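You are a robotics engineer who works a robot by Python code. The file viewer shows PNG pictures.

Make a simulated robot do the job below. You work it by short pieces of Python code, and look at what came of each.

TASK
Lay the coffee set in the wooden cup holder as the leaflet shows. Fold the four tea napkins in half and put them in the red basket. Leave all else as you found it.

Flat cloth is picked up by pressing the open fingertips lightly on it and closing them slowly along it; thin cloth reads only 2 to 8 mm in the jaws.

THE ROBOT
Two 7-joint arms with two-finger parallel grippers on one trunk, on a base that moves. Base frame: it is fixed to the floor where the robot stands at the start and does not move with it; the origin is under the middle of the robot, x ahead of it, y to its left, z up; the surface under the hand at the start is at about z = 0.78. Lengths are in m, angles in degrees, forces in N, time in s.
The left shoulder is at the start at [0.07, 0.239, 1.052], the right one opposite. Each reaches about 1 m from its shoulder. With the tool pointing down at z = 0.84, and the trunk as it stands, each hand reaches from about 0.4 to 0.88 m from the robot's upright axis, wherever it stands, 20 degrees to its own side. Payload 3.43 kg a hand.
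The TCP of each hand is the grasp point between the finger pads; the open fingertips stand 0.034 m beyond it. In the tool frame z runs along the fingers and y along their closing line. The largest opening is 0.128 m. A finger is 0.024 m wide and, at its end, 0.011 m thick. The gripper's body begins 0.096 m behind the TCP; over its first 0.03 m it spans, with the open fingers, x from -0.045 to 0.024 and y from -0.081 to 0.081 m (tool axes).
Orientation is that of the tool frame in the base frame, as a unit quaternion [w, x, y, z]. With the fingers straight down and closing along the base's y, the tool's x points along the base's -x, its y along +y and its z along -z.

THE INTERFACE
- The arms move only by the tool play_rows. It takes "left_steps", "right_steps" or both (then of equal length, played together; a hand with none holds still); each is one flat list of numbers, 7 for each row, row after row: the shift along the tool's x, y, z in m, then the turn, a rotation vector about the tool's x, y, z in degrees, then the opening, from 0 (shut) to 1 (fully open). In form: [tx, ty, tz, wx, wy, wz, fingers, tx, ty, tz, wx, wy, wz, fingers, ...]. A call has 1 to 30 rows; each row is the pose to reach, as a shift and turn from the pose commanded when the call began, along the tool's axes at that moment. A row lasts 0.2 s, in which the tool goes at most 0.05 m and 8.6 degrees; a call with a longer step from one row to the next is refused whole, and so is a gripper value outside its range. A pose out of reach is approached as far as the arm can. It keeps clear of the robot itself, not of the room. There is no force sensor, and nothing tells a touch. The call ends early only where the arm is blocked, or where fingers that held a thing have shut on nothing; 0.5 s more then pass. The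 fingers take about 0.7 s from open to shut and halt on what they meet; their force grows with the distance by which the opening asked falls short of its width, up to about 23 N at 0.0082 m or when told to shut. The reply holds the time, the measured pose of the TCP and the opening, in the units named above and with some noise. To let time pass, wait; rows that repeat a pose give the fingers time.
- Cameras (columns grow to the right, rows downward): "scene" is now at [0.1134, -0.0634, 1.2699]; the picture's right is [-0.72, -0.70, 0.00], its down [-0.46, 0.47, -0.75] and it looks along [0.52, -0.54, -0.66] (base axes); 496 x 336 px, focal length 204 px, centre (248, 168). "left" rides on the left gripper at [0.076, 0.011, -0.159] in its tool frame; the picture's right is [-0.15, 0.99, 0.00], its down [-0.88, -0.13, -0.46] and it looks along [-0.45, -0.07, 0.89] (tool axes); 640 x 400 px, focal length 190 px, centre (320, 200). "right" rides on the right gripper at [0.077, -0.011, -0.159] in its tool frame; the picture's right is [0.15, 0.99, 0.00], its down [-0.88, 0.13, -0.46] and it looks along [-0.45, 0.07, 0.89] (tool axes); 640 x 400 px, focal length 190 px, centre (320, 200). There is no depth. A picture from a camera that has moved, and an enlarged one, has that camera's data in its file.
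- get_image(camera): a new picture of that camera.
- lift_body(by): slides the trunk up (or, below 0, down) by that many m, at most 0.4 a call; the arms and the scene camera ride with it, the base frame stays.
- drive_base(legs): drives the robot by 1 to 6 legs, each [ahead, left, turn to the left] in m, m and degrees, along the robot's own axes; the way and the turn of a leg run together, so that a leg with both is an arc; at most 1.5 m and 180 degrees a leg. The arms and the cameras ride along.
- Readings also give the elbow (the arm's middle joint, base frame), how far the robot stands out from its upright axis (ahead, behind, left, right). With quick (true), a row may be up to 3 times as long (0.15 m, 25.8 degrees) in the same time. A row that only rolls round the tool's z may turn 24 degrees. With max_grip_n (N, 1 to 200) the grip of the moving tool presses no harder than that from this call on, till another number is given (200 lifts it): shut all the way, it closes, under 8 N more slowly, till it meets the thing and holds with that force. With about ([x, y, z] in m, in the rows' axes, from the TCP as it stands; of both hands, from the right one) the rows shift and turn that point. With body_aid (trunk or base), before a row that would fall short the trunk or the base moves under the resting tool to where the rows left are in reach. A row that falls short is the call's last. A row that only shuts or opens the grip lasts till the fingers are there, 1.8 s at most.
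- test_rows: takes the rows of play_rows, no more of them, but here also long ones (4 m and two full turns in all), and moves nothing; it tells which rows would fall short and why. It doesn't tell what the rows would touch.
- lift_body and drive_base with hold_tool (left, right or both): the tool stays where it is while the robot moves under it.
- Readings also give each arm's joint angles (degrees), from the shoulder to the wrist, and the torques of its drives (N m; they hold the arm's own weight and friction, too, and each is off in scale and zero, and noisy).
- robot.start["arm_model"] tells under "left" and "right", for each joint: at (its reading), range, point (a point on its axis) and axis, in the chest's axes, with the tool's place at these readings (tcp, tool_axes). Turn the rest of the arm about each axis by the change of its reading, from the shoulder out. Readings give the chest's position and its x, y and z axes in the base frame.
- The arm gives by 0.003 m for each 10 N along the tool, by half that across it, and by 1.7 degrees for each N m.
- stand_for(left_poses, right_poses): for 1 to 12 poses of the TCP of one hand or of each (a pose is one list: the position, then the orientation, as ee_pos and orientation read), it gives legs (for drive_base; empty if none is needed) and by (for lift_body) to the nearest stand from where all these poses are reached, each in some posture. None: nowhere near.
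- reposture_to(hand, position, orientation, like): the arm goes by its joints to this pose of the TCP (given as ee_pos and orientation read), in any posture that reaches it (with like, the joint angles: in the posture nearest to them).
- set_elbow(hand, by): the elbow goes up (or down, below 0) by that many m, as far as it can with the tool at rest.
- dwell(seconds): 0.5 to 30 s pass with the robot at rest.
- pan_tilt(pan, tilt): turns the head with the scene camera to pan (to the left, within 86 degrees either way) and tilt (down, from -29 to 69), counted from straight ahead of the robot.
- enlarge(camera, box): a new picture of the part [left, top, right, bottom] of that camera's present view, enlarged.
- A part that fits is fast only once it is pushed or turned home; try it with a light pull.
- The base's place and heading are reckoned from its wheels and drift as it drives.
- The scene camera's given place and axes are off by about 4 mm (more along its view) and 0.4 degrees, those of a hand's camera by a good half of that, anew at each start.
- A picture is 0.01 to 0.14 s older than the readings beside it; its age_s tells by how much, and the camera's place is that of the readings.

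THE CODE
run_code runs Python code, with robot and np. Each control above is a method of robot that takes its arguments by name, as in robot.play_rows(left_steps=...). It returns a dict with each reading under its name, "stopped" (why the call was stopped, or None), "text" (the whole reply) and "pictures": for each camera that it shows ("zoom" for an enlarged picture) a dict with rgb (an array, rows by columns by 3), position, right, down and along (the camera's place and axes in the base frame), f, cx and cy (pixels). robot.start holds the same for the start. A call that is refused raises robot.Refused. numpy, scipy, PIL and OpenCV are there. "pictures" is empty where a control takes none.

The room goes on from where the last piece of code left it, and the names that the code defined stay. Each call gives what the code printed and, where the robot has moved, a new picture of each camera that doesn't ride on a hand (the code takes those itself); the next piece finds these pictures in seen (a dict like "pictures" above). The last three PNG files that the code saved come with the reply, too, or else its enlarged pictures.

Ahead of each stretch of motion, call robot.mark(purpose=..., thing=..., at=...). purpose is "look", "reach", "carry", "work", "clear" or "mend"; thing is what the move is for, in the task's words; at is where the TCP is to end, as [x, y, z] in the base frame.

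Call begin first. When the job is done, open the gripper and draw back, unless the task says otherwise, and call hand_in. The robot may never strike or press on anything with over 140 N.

Request:
begin()

```text
The code runs in /workdir/runs/start0.
t: 0.0
left_ee_pos: [0.4417, -0.0136, 0.9961]
left_orientation: [0.0, -0.001, 1.0, 0.001]
left_grip_width: 0.128
left_joint angles: [94.9, 11.4, -65.0, 113.3, 105.3, -111.5, 106.0]
left_joint torques: [24.01, -2.4, 10.82, -0.11, 0.08, 0.16, -0.28]
left_elbow: [0.493, 0.295, 1.102]
right_ee_pos: [0.386, -0.4929, 0.9798]
right_orientation: [-0.001, 0.001, 1.0, 0.0]
right_grip_width: 0.128
right_joint angles: [8.9, 116.7, -1.7, 122.3, 116.5, -82.6, 28.1]
right_joint torques: [7.86, 17.58, 9.82, -3.4, -0.05, 0.3, -0.01]
right_elbow: [0.073, -0.623, 1.247]
trunk travel left (down, up): [-0.532, 0.408]
robot x, y, heading: [-0.003, 0.0006, -0.2]
stands out: [0.57, 0.3, 0.37, 0.71]
chest position: [0.0032, -0.002, 1.052]
chest axes: [[1.0, 0.0, -0.003], [0.0, 1.0, 0.0019], [0.003, -0.0019, 1.0]]
head pan, tilt: [-45.7, 41.0]
at 0 s; pictures: scene
```

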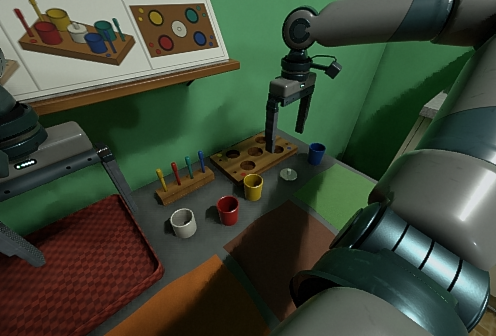

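```python
from PIL import Image
import os, json
print(robot.start.keys())
print(robot.start['text'])
print(robot.start['arm_model'])
def save(p,name,scale=1):
    im=Image.fromarray(np.asarray(p['rgb']).astype(np.uint8))
    if scale!=1: im=im.resize((int(im.width*scale),int(im.height*scale)),Image.LANCZOS)
    im.save(name)
r=robot.get_image(camera='left'); L0=r['pictures']['left']; save(L0,'left0.png',2)
r=robot.get_image(camera='right'); R0=r['pictures']['right']; save(R0,'right0.png',2)
r=robot.get_image(camera='scene'); S0=r['pictures']['scene']; save(S0,'scene0.png',3)
print({k:v for k,v in S0.items() if k!='rgb'})
```

```text
dict_keys(['stopped', 'text', 't', 'left_ee_pos', 'left_orientation', 'left_grip_width', 'left_joint angles', 'left_joint torques', 'left_elbow', 'right_ee_pos', 'right_orientation', 'right_grip_width', 'right_joint angles', 'right_joint torques', 'right_elbow', 'trunk travel left (down, up)', 'robot x, y, heading', 'stands out', 'chest position', 'chest axes', 'head pan, tilt', 'pictures', 'arm_model'])
t: 0.0
left_ee_pos: [0.4417, -0.0136, 0.9961]
left_orientation: [0.0, -0.001, 1.0, 0.001]
left_grip_width: 0.128
left_joint angles: [94.9, 11.4, -65.0, 113.3, 105.3, -111.5, 106.0]
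left_joint torques: [24.01, -2.4, 10.82, -0.11, 0.08, 0.16, -0.28]
left_elbow: [0.493, 0.295, 1.102]
right_ee_pos: [0.386, -0.4929, 0.9798]
right_orientation: [-0.001, 0.001, 1.0, 0.0]
right_grip_width: 0.128
right_joint angles: [8.9, 116.7, -1.7, 122.3, 116.5, -82.6, 28.1]
right_joint torques: [7.86, 17.58, 9.82, -3.4, -0.05, 0.3, -0.01]
right_elbow: [0.073, -0.623, 1.247]
trunk travel left (down, up): [-0.532, 0.408]
robot x, y, heading: [-0.003, 0.0006, -0.2]
stands out: [0.57, 0.3, 0.37, 0.71]
chest position: [0.0032, -0.002, 1.052]
chest axes: [[1.0, 0.0, -0.003], [0.0, 1.0, 0.0019], [0.003, -0.0019, 1.0]]
head pan, tilt: [-45.7, 41.0]
{'left': {'at': [94.85, 11.39, -65.04, 113.34, 105.33, -111.54, 106.02], 'range': [[-66.0, 170.0], [-23.0, 147.0], [-147.0, 147.0], [2.0, 144.0], [-164.0, 164.0], [-115.0, 115.0], [-172.0, 172.0]], 'point': [[0.0668, 0.1652, 0.0003], [0.0668, 0.2414, 0.0001], [0.1923, 0.2668, 0.0111], [0.4898, 0.2971, 0.051], [0.4932, 0.1953, 0.0989], [0.4343, -0.0093, 0.1831], [0.4346, -0.0094, 0.1281]], 'axis': [[0.0, -1.0, 0.0019], [-0.0876, 0.0018, 0.9962], [-0.9765, -0.1976, -0.0855], [0.1624, -0.4153, -0.8951], [0.2571, 0.8936, -0.3679], [-0.9617, 0.2742, -0.0063], [-0.0058, 0.0026, 1.0]], 'slides': [False, False, False, False, False, False, False], 'tcp': [0.4357, -0.0099, -0.0529], 'tool_axes': [[-1.0, -0.0019, -0.0058], [-0.0019, 1.0, -0.0026], [0.0058, -0.0026, -1.0]]}, 'right': {'at': [8.91, 116.68, -1.66, 122.27, 116.46, -82.64, 28.12], 'range': [[-66.0, 170.0], [-23.0, 147.0], [-147.0, 147.0], [2.0, 144.0], [-164.0, 164.0], [-115.0, 115.0], [-172.0, 172.0]], 'point': [[0.0668, -0.1613, 0.0009], [0.0668, -0.2375, 0.001], [0.0577, -0.3522, 0.0582], [0.0688, -0.6203, 0.196], [0.1784, -0.595, 0.197], [0.3789, -0.4884, 0.1682], [0.3792, -0.4886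, 0.1132]], 'axis': [[0.0, -1.0, 0.0019], [-0.9875, -0.0003, -0.1579], [-0.0709, -0.8927, 0.4451], [-0.1124, 0.4505, 0.8857], [0.8759, 0.4658, -0.1258], [0.4701, -0.8826, 0.0055], [0.0047, -0.0037, -1.0]], 'slides': [False, False, False, False, False, False, False], 'tcp': [0.38, -0.4893, -0.0678], 'tool_axes': [[-1.0, 0.0013, -0.0047], [0.0013, 1.0, -0.0037], [0.0047, -0.0037, -1.0]]}}
{'position': array([ 0.1134, -0.0634,  1.2699]), 'right': array([-0.7161, -0.698 ,  0.0009]), 'down': array([-0.4602,  0.4712, -0.7525]), 'along': array([ 0.5248, -0.5392, -0.6586]), 'f': 204.4, 'cx': 248.0, 'cy': 168.0, 'age_s': 0.097}
at 0 s; pictures: left0.png, right0.png, scene0.png
```

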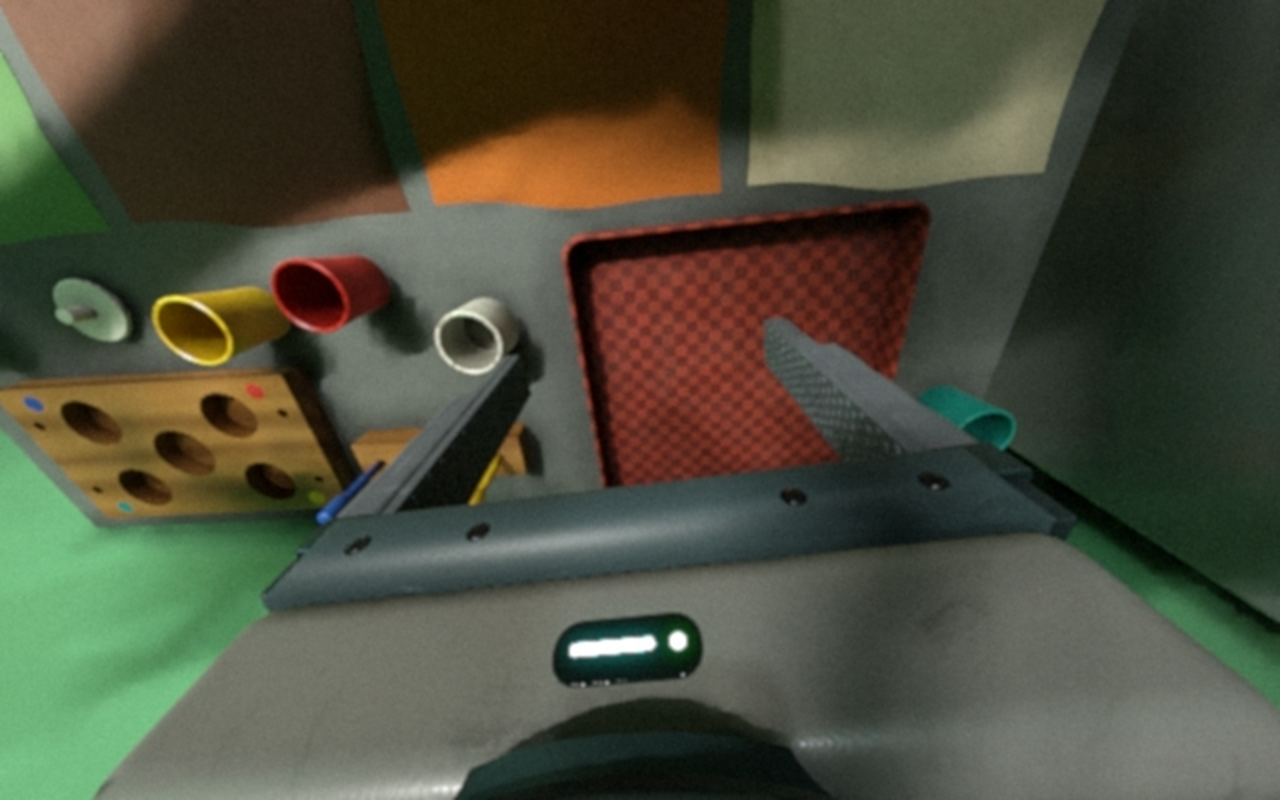

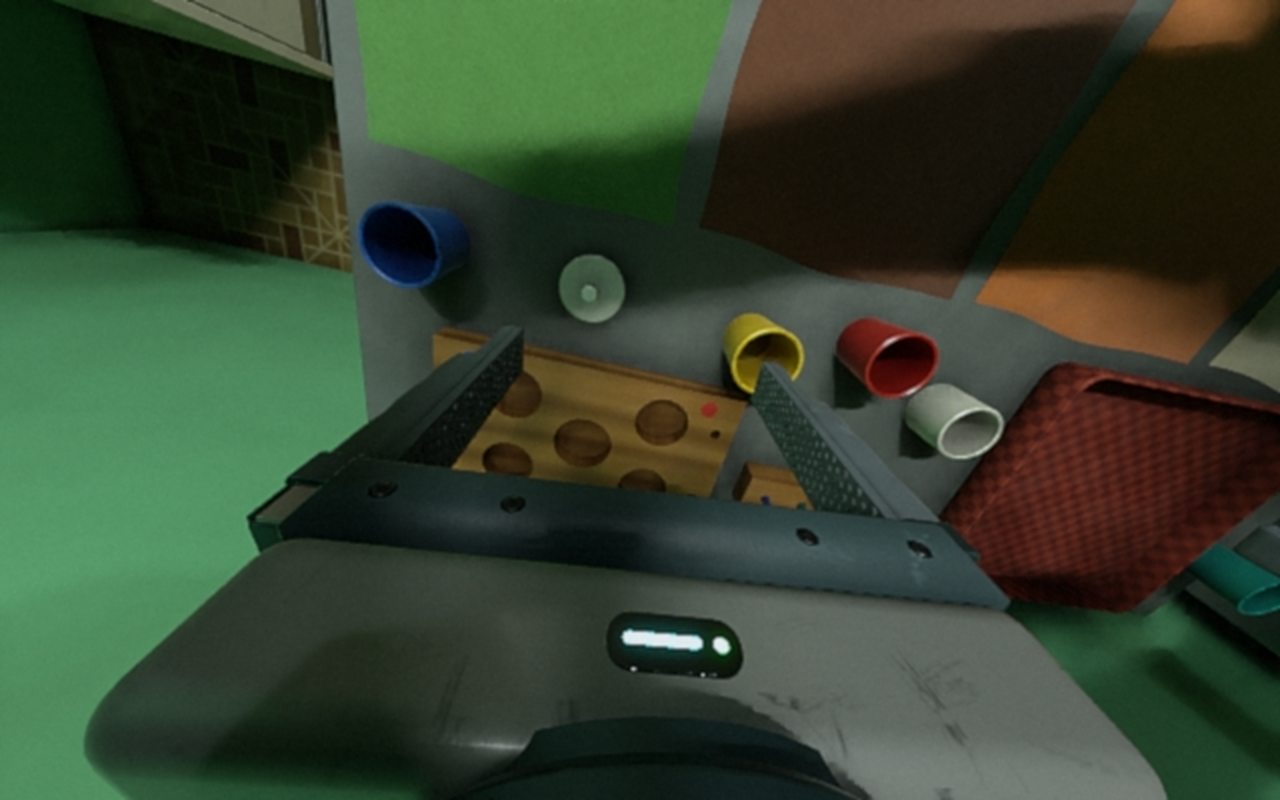

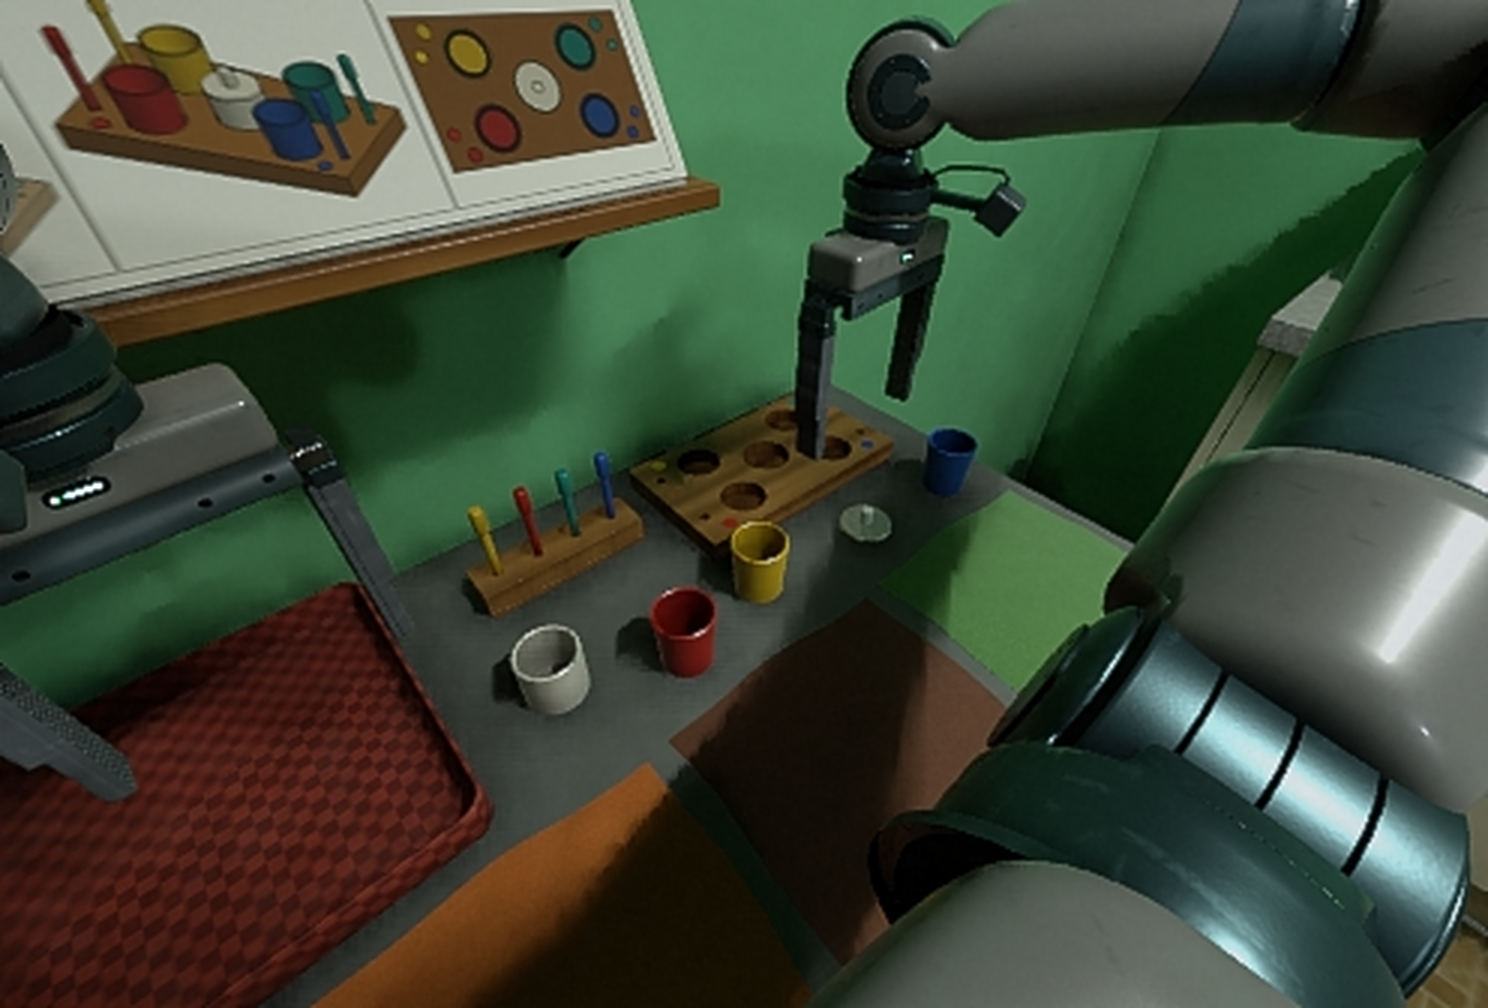

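```python
r=robot.enlarge(camera='scene',box=[100,0,248,100]); save(r['pictures']['zoom'],'z1.png')
print(r['pictures']['zoom']['rgb'].shape)
robot.mark(purpose='look',thing='leaflet',at=[0.4417,-0.0136,0.9961])
r=robot.pan_tilt(pan=-12,tilt=20)
print(r['text'])
r=robot.get_image(camera='scene'); S1=r['pictures']['scene']; save(S1,'scene1.png',3)
```

```text
(336, 496, 3)
t: 1.4
left_ee_pos: [0.4421, -0.0139, 0.9963]
left_orientation: [-0.001, -0.001, 1.0, 0.001]
left_grip_width: 0.128
left_joint angles: [94.9, 11.3, -65.1, 113.2, 105.4, -111.6, 105.9]
left_joint torques: [23.27, -2.12, 10.68, -0.13, 0.0, 0.06, -0.22]
left_elbow: [0.493, 0.295, 1.102]
right_ee_pos: [0.3865, -0.4932, 0.9795]
right_orientation: [-0.001, 0.001, 1.0, 0.001]
right_grip_width: 0.128
right_joint angles: [8.8, 116.7, -1.6, 122.1, 116.5, -82.6, 28.0]
right_joint torques: [8.06, 17.45, 8.66, -3.44, 0.0, 0.3, 0.05]
right_elbow: [0.073, -0.623, 1.246]
trunk travel left (down, up): [-0.532, 0.408]
robot x, y, heading: [-0.003, 0.0006, -0.2]
stands out: [0.57, 0.3, 0.37, 0.71]
chest position: [0.0032, -0.0019, 1.052]
chest axes: [[1.0, 0.0, -0.0031], [0.0, 1.0, 0.0018], [0.0031, -0.0018, 1.0]]
head pan, tilt: [-12.0, 20.0]
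at 1 s; pictures: scene, z1.png, scene1.png
```

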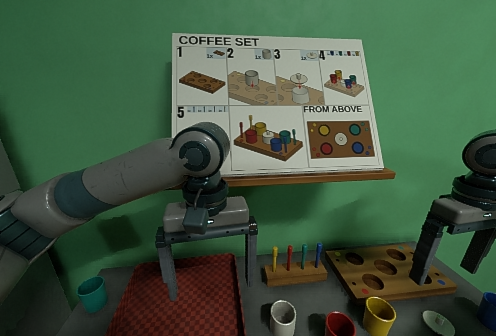

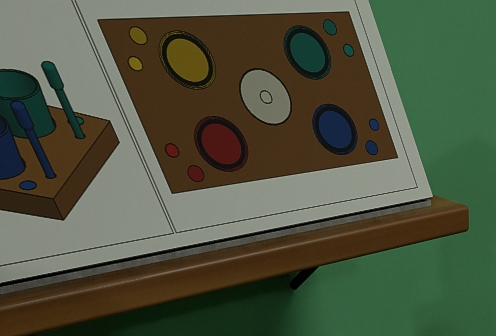

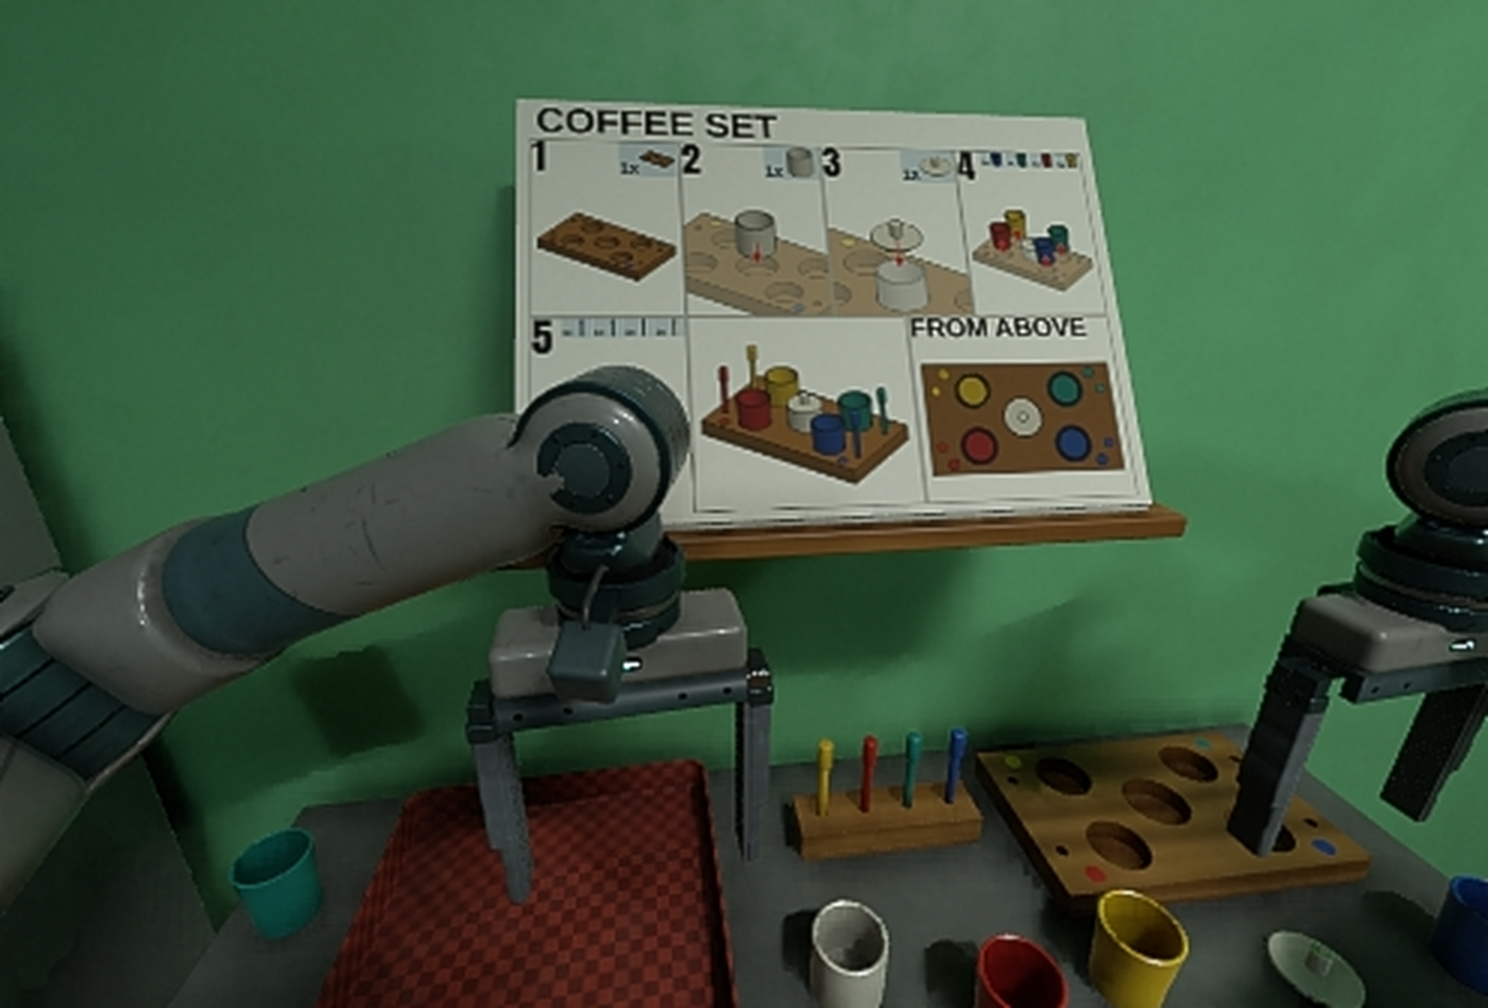

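```python
def zoom(cam,box,name,scale=2):
    r=robot.enlarge(camera=cam,box=box); p=r['pictures']['zoom']; save(p,name,scale); return p
zoom('scene',[170,40,280,112],'z1.png')
zoom('scene',[270,40,380,112],'z2.png')
zoom('scene',[225,100,385,172],'z3.png',3)
```

```text
at 1 s; pictures: z1.png, z2.png, z3.png
```

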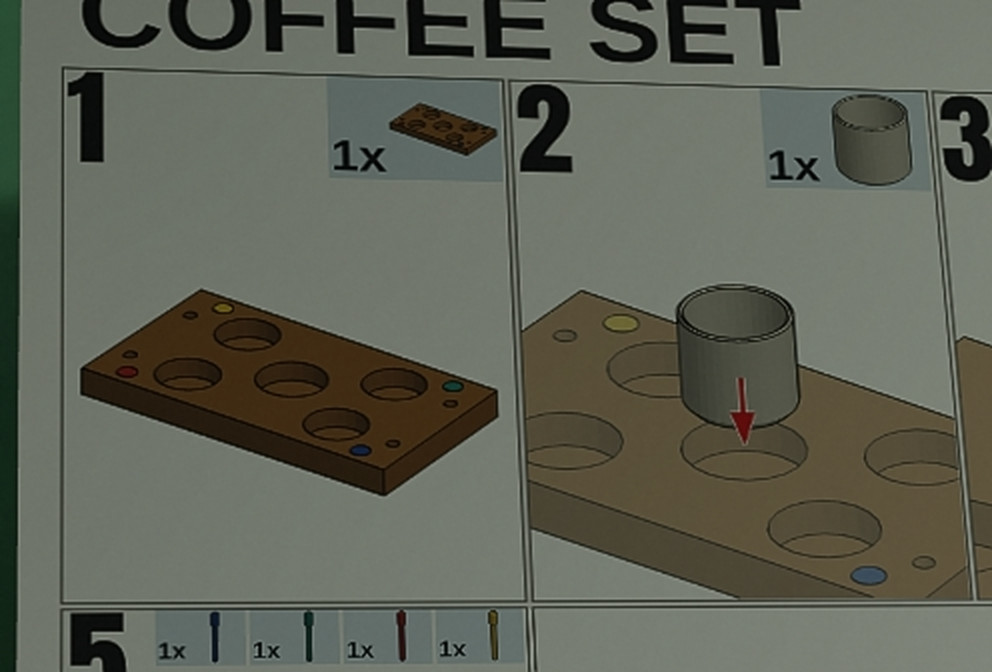

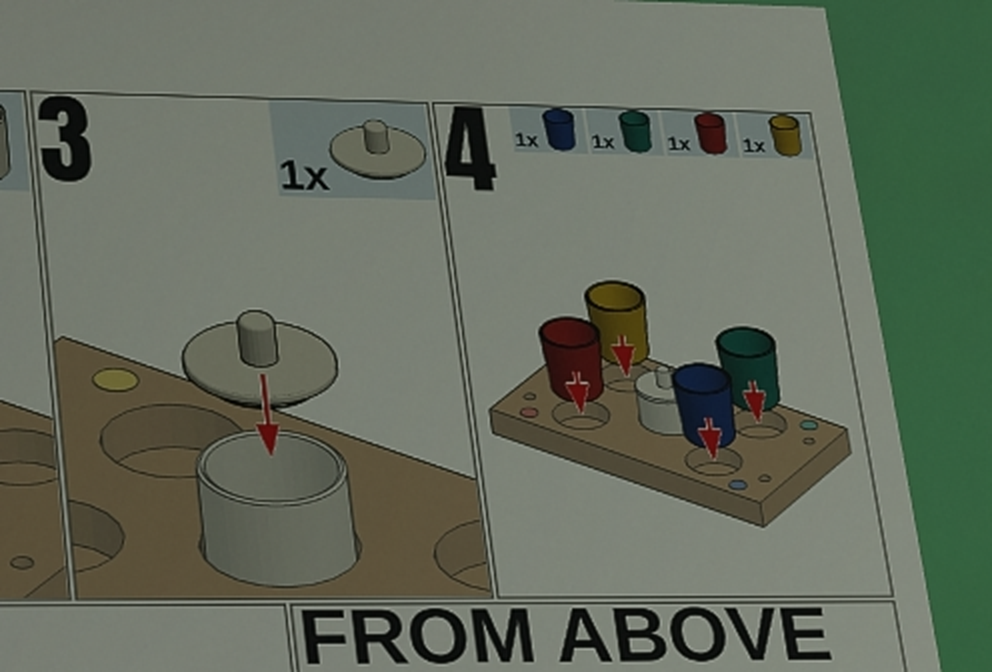

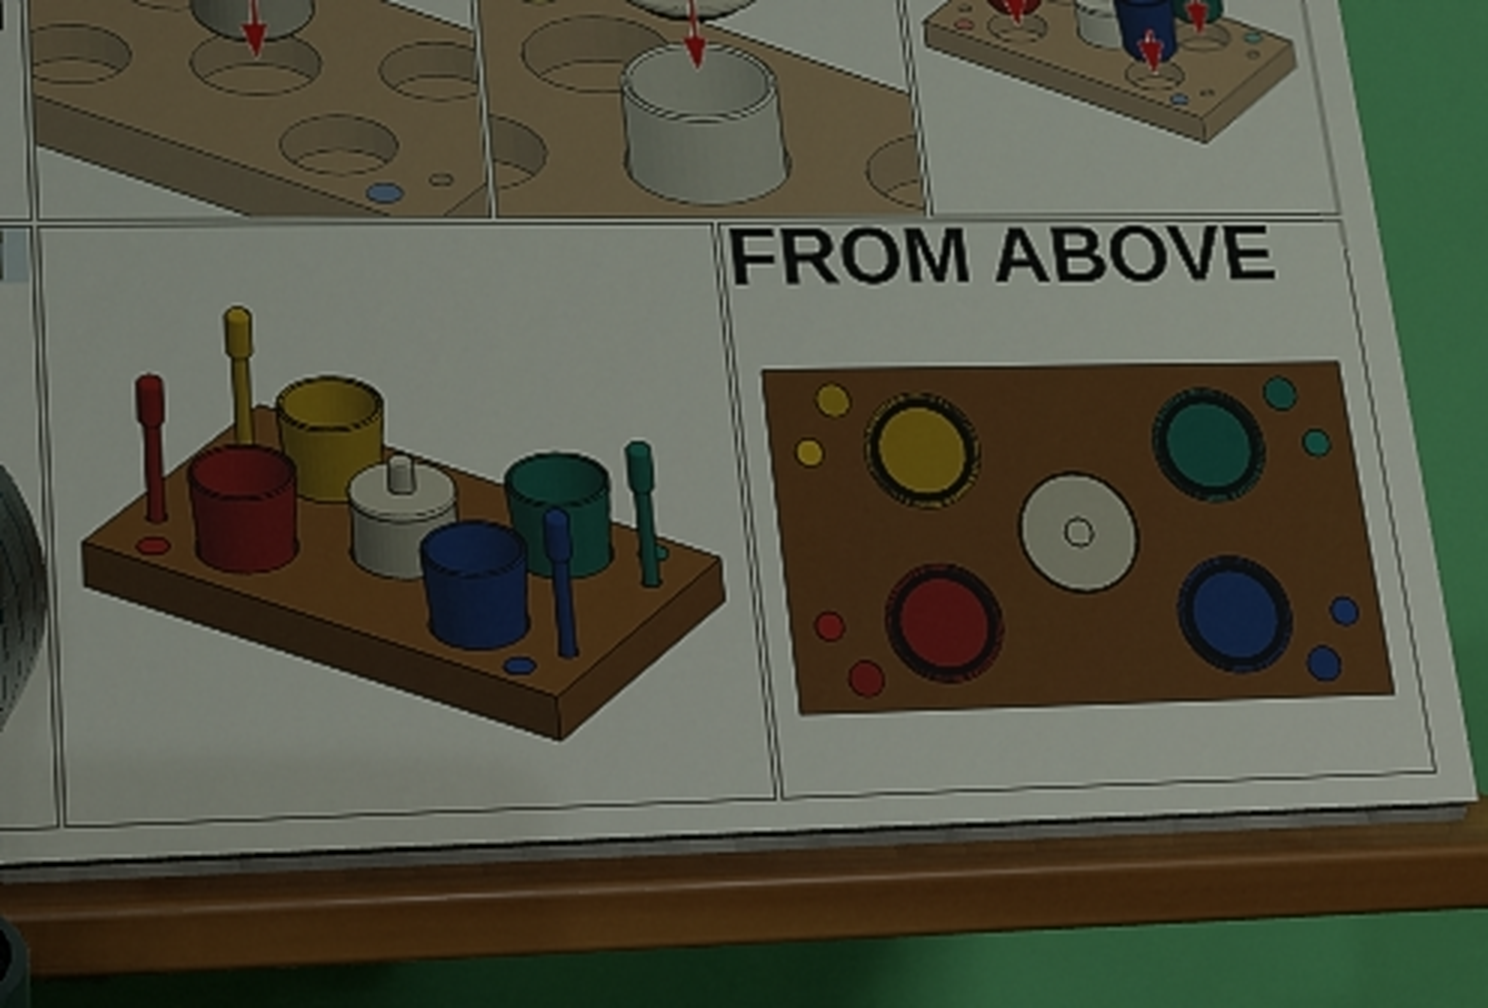

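```python
Z1a=zoom('scene',[250,232,340,293],'z1.png')
Z1b=zoom('scene',[320,225,465,323],'z2.png',3)
Z1c=zoom('scene',[60,262,150,323],'z3.png')
robot.mark(purpose='look',thing='tea napkins and red basket',at=[0.4417,-0.0136,0.9961])
r=robot.pan_tilt(pan=5,tilt=58)
r=robot.get_image(camera='scene'); S2=r['pictures']['scene']; save(S2,'scene2.png',3)
```

```text
at 3 s; pictures: scene, z2.png, z3.png, scene2.png
```

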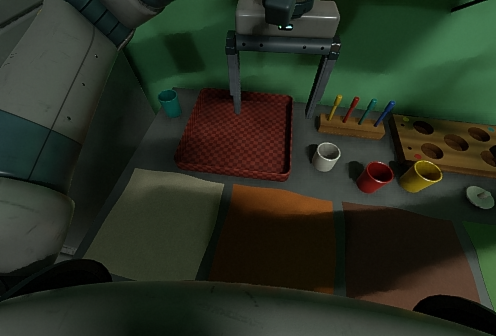

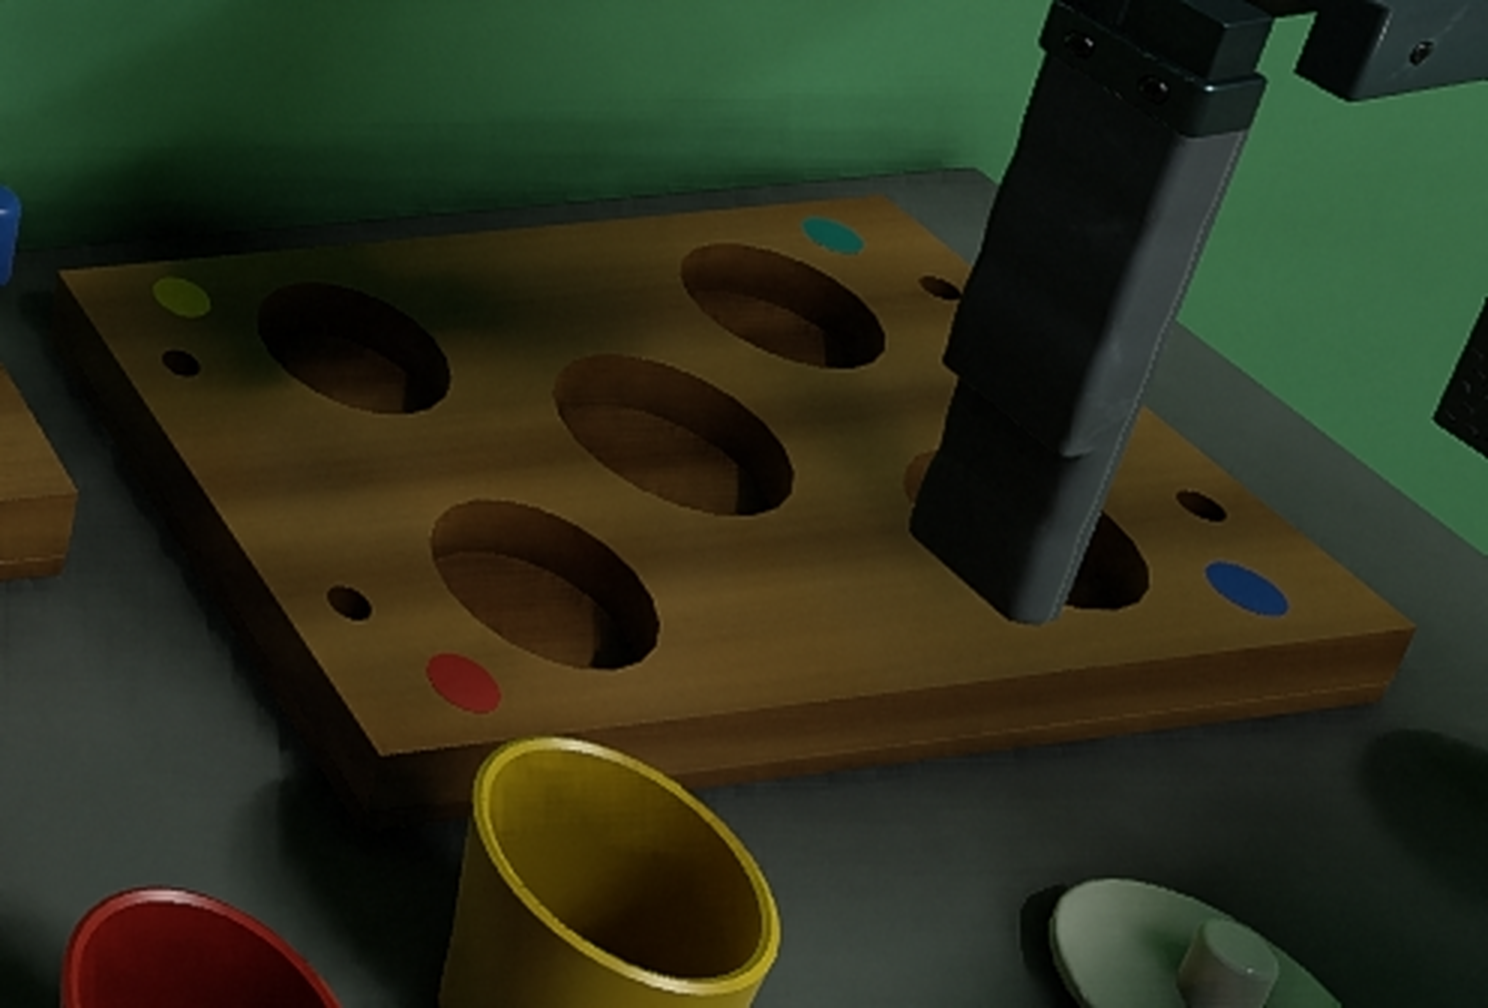

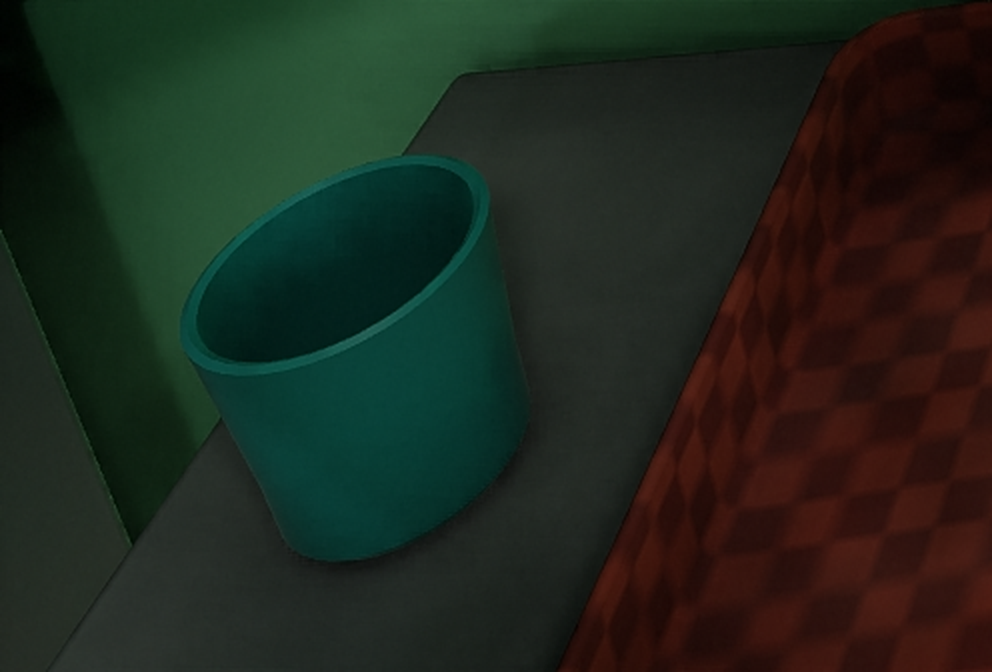

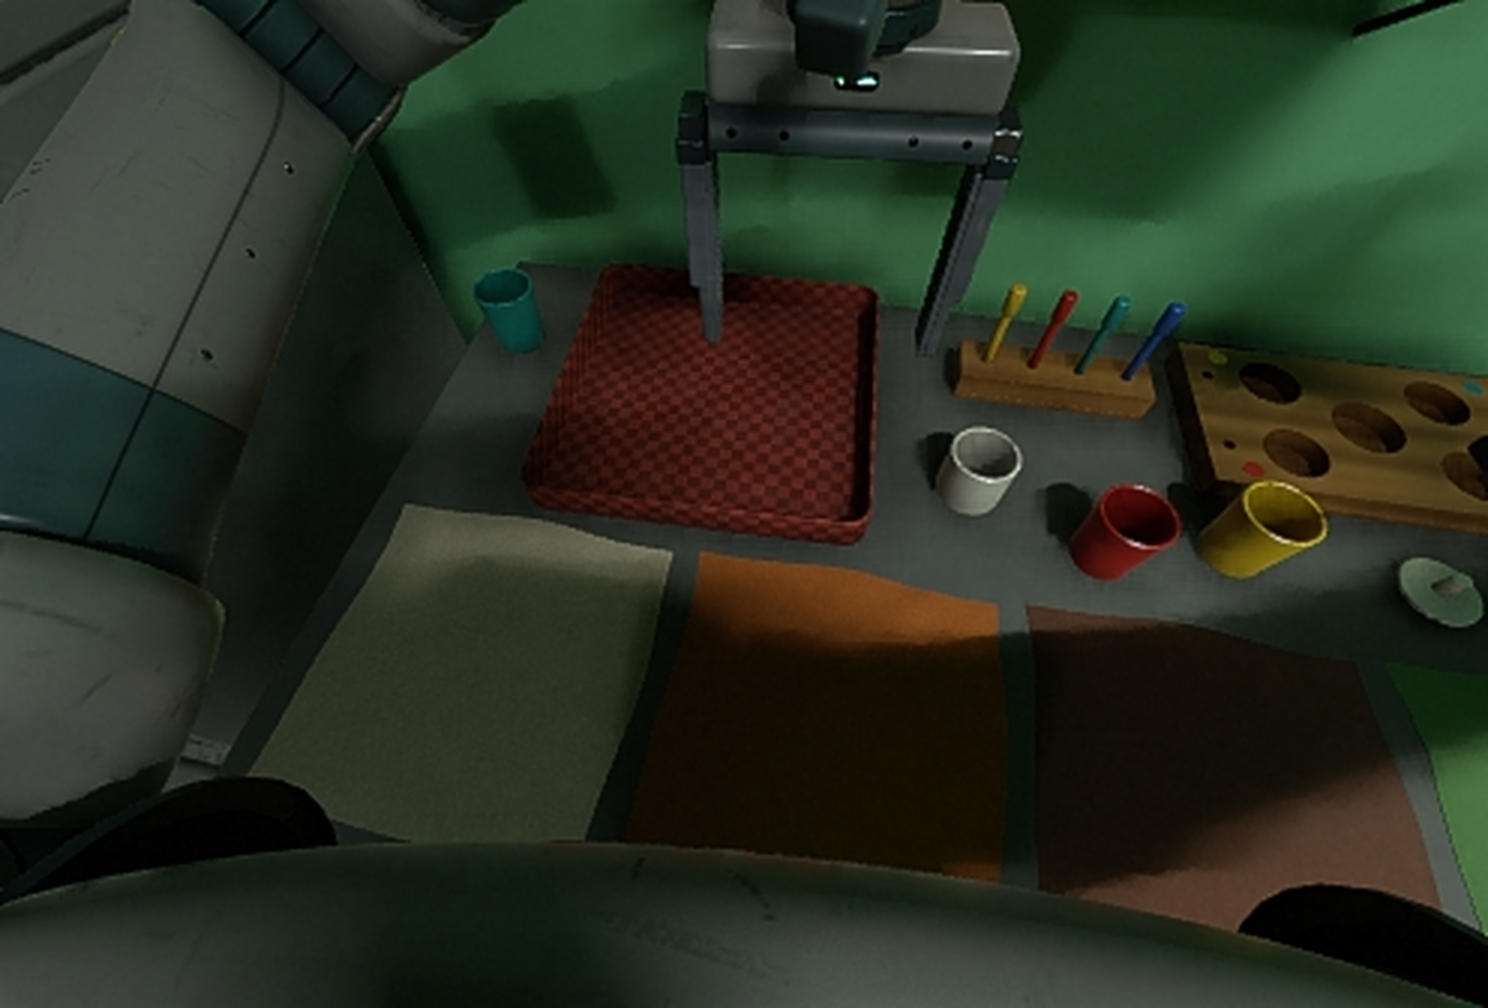

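```python
import cv2
from scipy.spatial.transform import Rotation as Rot, Slerp
def ray(p,u,v):
    d=np.array(p['along'])+np.array(p['right'])*(u-p['cx'])/p['f']+np.array(p['down'])*(v-p['cy'])/p['f']
    return np.array(p['position']),d/np.linalg.norm(d)
def onz(p,u,v,z):
    o,d=ray(p,u,v); return o+d*(z-o[2])/d[2]
def proj(p,X):
    X=np.asarray(X,float)-np.array(p['position'])
    a=X@np.array(p['along'])
    return np.stack([p['cx']+p['f']*(X@np.array(p['right']))/a,p['cy']+p['f']*(X@np.array(p['down']))/a],-1)
def tri(obs):
    A=np.zeros((3,3));b=np.zeros(3)
    rs=[ray(*o) for o in obs]
    for o,d in rs:
        M=np.eye(3)-np.outer(d,d);A+=M;b+=M@o
    X=np.linalg.solve(A,b)
    return X,[round(float(np.linalg.norm(np.cross(X-o,d))),4) for o,d in rs]
def ortho(p,z,xr,yr,res=0.001,grid=0.05,gain=1.0,name=None):
    xs=np.arange(xr[1],xr[0],-res); ys=np.arange(yr[1],yr[0],-res)
    X,Y=np.meshgrid(xs,ys,indexing='ij')
    P=np.stack([X,Y,np.full_like(X,z)],-1)
    uv=proj(p,P).astype(np.float32)-0.5
    a=(P-np.array(p['position']))@np.array(p['along'])
    im=cv2.remap(np.asarray(p['rgb']).astype(np.uint8),uv[...,0],uv[...,1],cv2.INTER_CUBIC)
    im[a<=0]=0
    im=(255*np.clip((im/255.)**(1/gain),0,1)).astype(np.uint8).copy()
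    if grid:
        for x in np.arange(np.ceil(xr[0]/grid)*grid,xr[1],grid):
            i=int(round((xr[1]-x)/res)); 
            if i<im.shape[0]: im[i,::4]=255
            cv2.putText(im,'%.2f'%x,(2,i-2),0,0.4,(255,255,0),1)
        for y in np.arange(np.ceil(yr[0]/grid)*grid,yr[1],grid):
            j=int(round((yr[1]-y)/res)); 
            if j<im.shape[1]: im[::4,j]=255
            cv2.putText(im,'%.2f'%y,(j+2,12),0,0.4,(255,255,0),1)
    if name: Image.fromarray(im).save(name)
    return im
np.set_printoptions(precision=4,suppress=True)
print('orange far-left corner',tri([(S2,700/3,553/3),(L0,721/2,191/2),(R0,1190/2,362/2)]))
print('orange far-right corner',tri([(S2,996/3,604/3),(L0,435/2,205/2),(R0,976/2,300/2),(S0,650/3,763/3)]))
print('brown far-left corner',tri([(S2,1027/3,605/3),(L0,410/2,210/2),(R0,950/2,297/2),(S0,670/3,741/3)]))
print('brown far-right corner',tri([(S2,1355/3,662/3),(L0,132/2,222/2),(R0,700/2,227/2),(S0,868/3,598/3)]))
print('red dot',tri([(S2,1253/3,469/3),(L0,255/2,391/2),(R0,709/2,410/2),(S0,731/3,523/3),(Z1b,463/3,683/3)]))
ortho(S2,0.78,(0.05,0.85),(-0.8,0.5),gain=1.5,name='o1.png')
ortho(L0,0.78,(0.05,0.85),(-0.8,0.5),gain=1.5,name='o2.png')
ortho(R0,0.78,(0.05,0.85),(-0.8,0.5),gain=1.5,name='o3.png');
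```

```text
orange far-left corner (array([0.3647, 0.0665, 0.7771]), [0.0042, 0.0028, 0.0032])
orange far-right corner (array([ 0.3379, -0.1822,  0.7768]), [0.0028, 0.0005, 0.0038, 0.0022])
brown far-left corner (array([ 0.3393, -0.2067,  0.7765]), [0.0034, 0.0009, 0.0032, 0.0015])
brown far-right corner (array([ 0.3126, -0.4525,  0.7786]), [0.0029, 0.0023, 0.0051, 0.0032])
red dot (array([ 0.4732, -0.4121,  0.8063]), [0.0032, 0.0024, 0.0048, 0.0022, 0.0023])
at 3 s; pictures: o1.png, o2.png, o3.png
```

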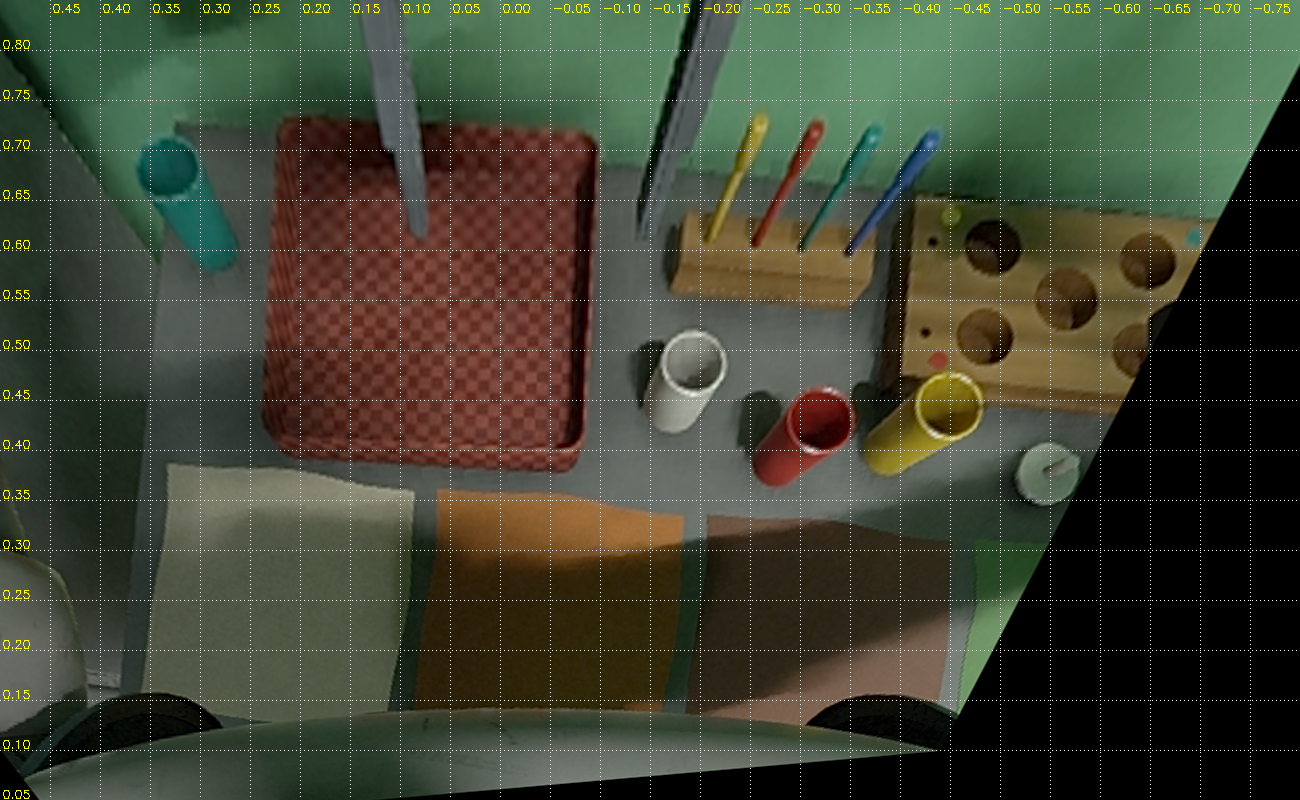

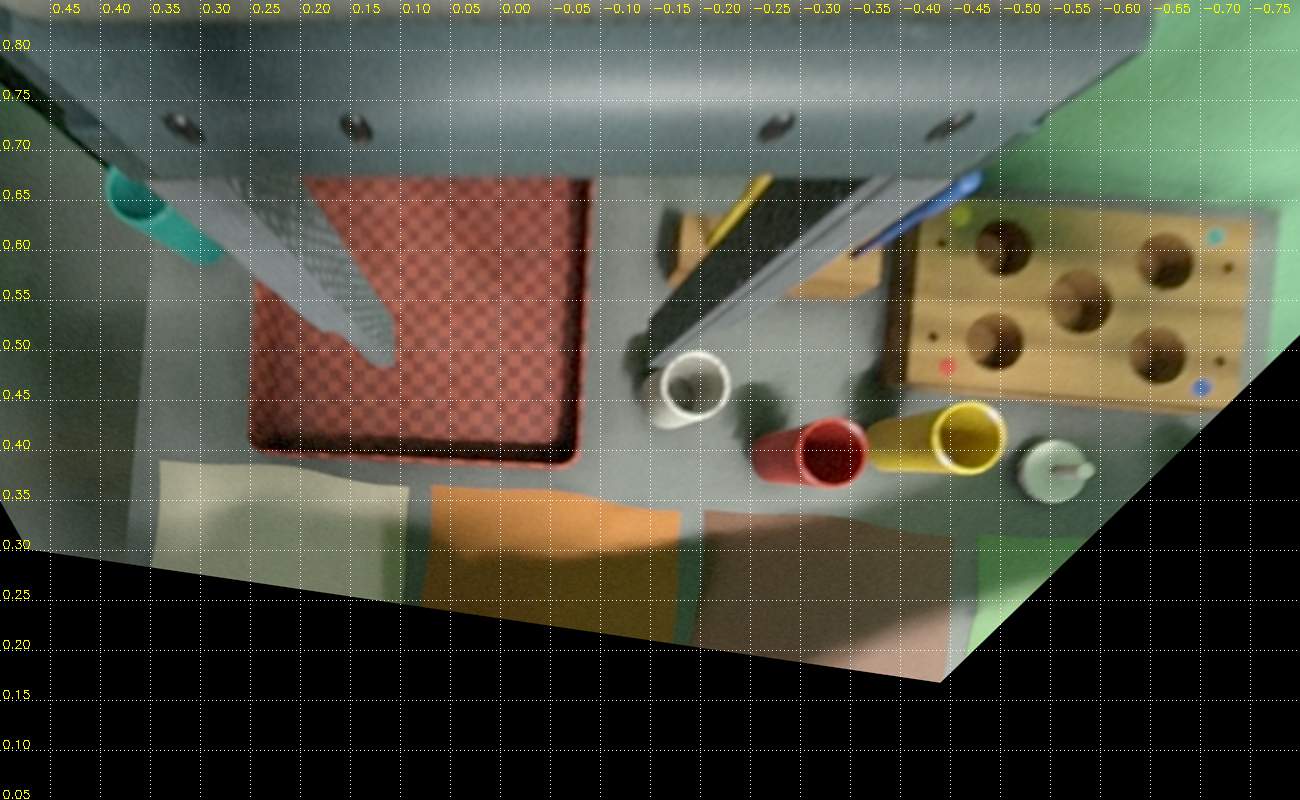

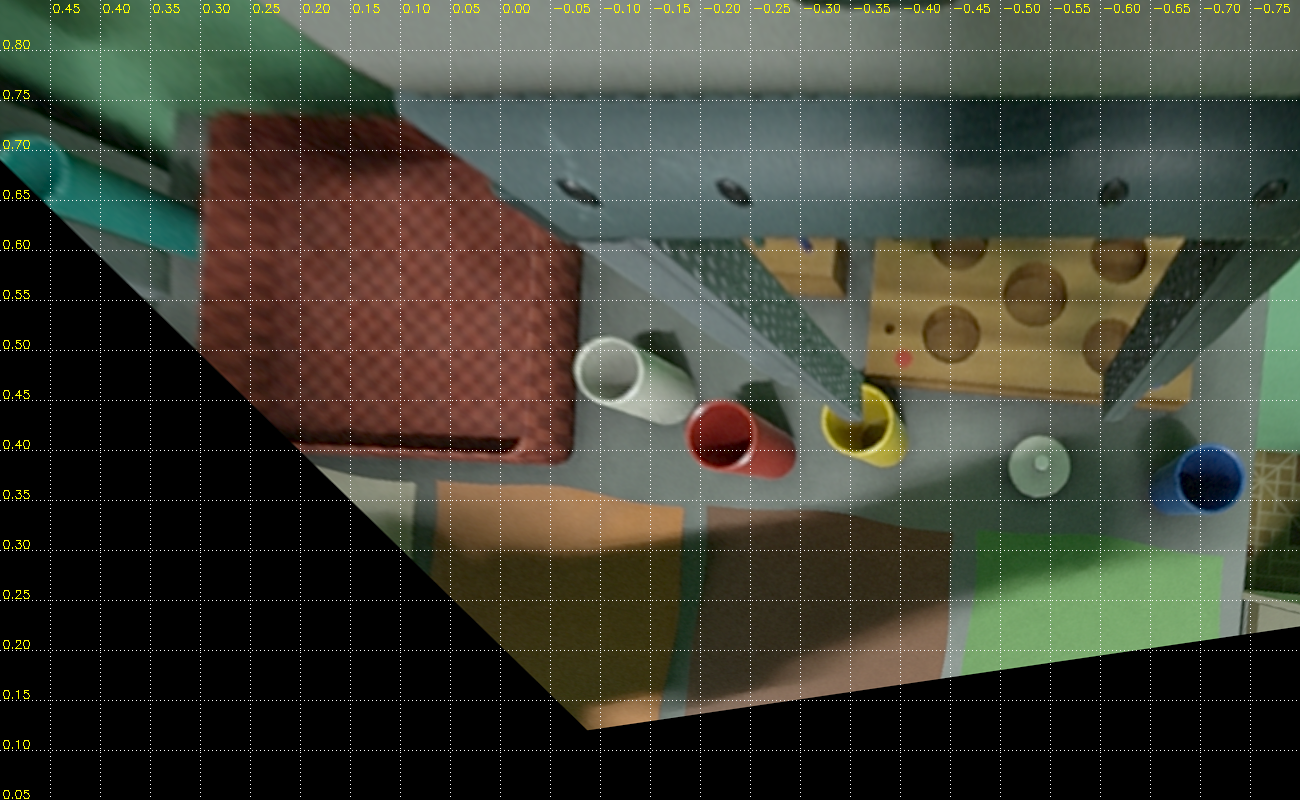

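```python
print(S0['position'],S1['position'],S2['position'])
print('shelf corner',tri([(S0,718/3,184/3),(S1,1186/3,518/3)]))
print('leaflet corner',tri([(S0,688/3,176/3),(S1,1153/3,503/3)]))
for uv in [(300/3,807/3),(1245/3,724/3)]: print('table back',onz(S1,*uv,0.777))
Z2a=zoom('scene',[310,88,400,149],'z1.png',3)
Z2b=zoom('scene',[305,135,450,233],'z2.png',3)
Z2c=zoom('scene',[385,105,496,180],'z3.png',3)
```

```text
[ 0.1134 -0.0634  1.2699] [ 0.1462 -0.0221  1.3033] [0.1231 0.0037 1.2469]
shelf corner (array([ 0.4539, -0.3863,  1.1555]), [0.0008, 0.0008])
leaflet corner (array([ 0.4685, -0.3723,  1.1612]), [0.0001, 0.0001])
table back [0.7347 0.3357 0.777 ]
table back [ 0.6302 -0.7691  0.777 ]
at 3 s; pictures: z1.png, z2.png, z3.png
```

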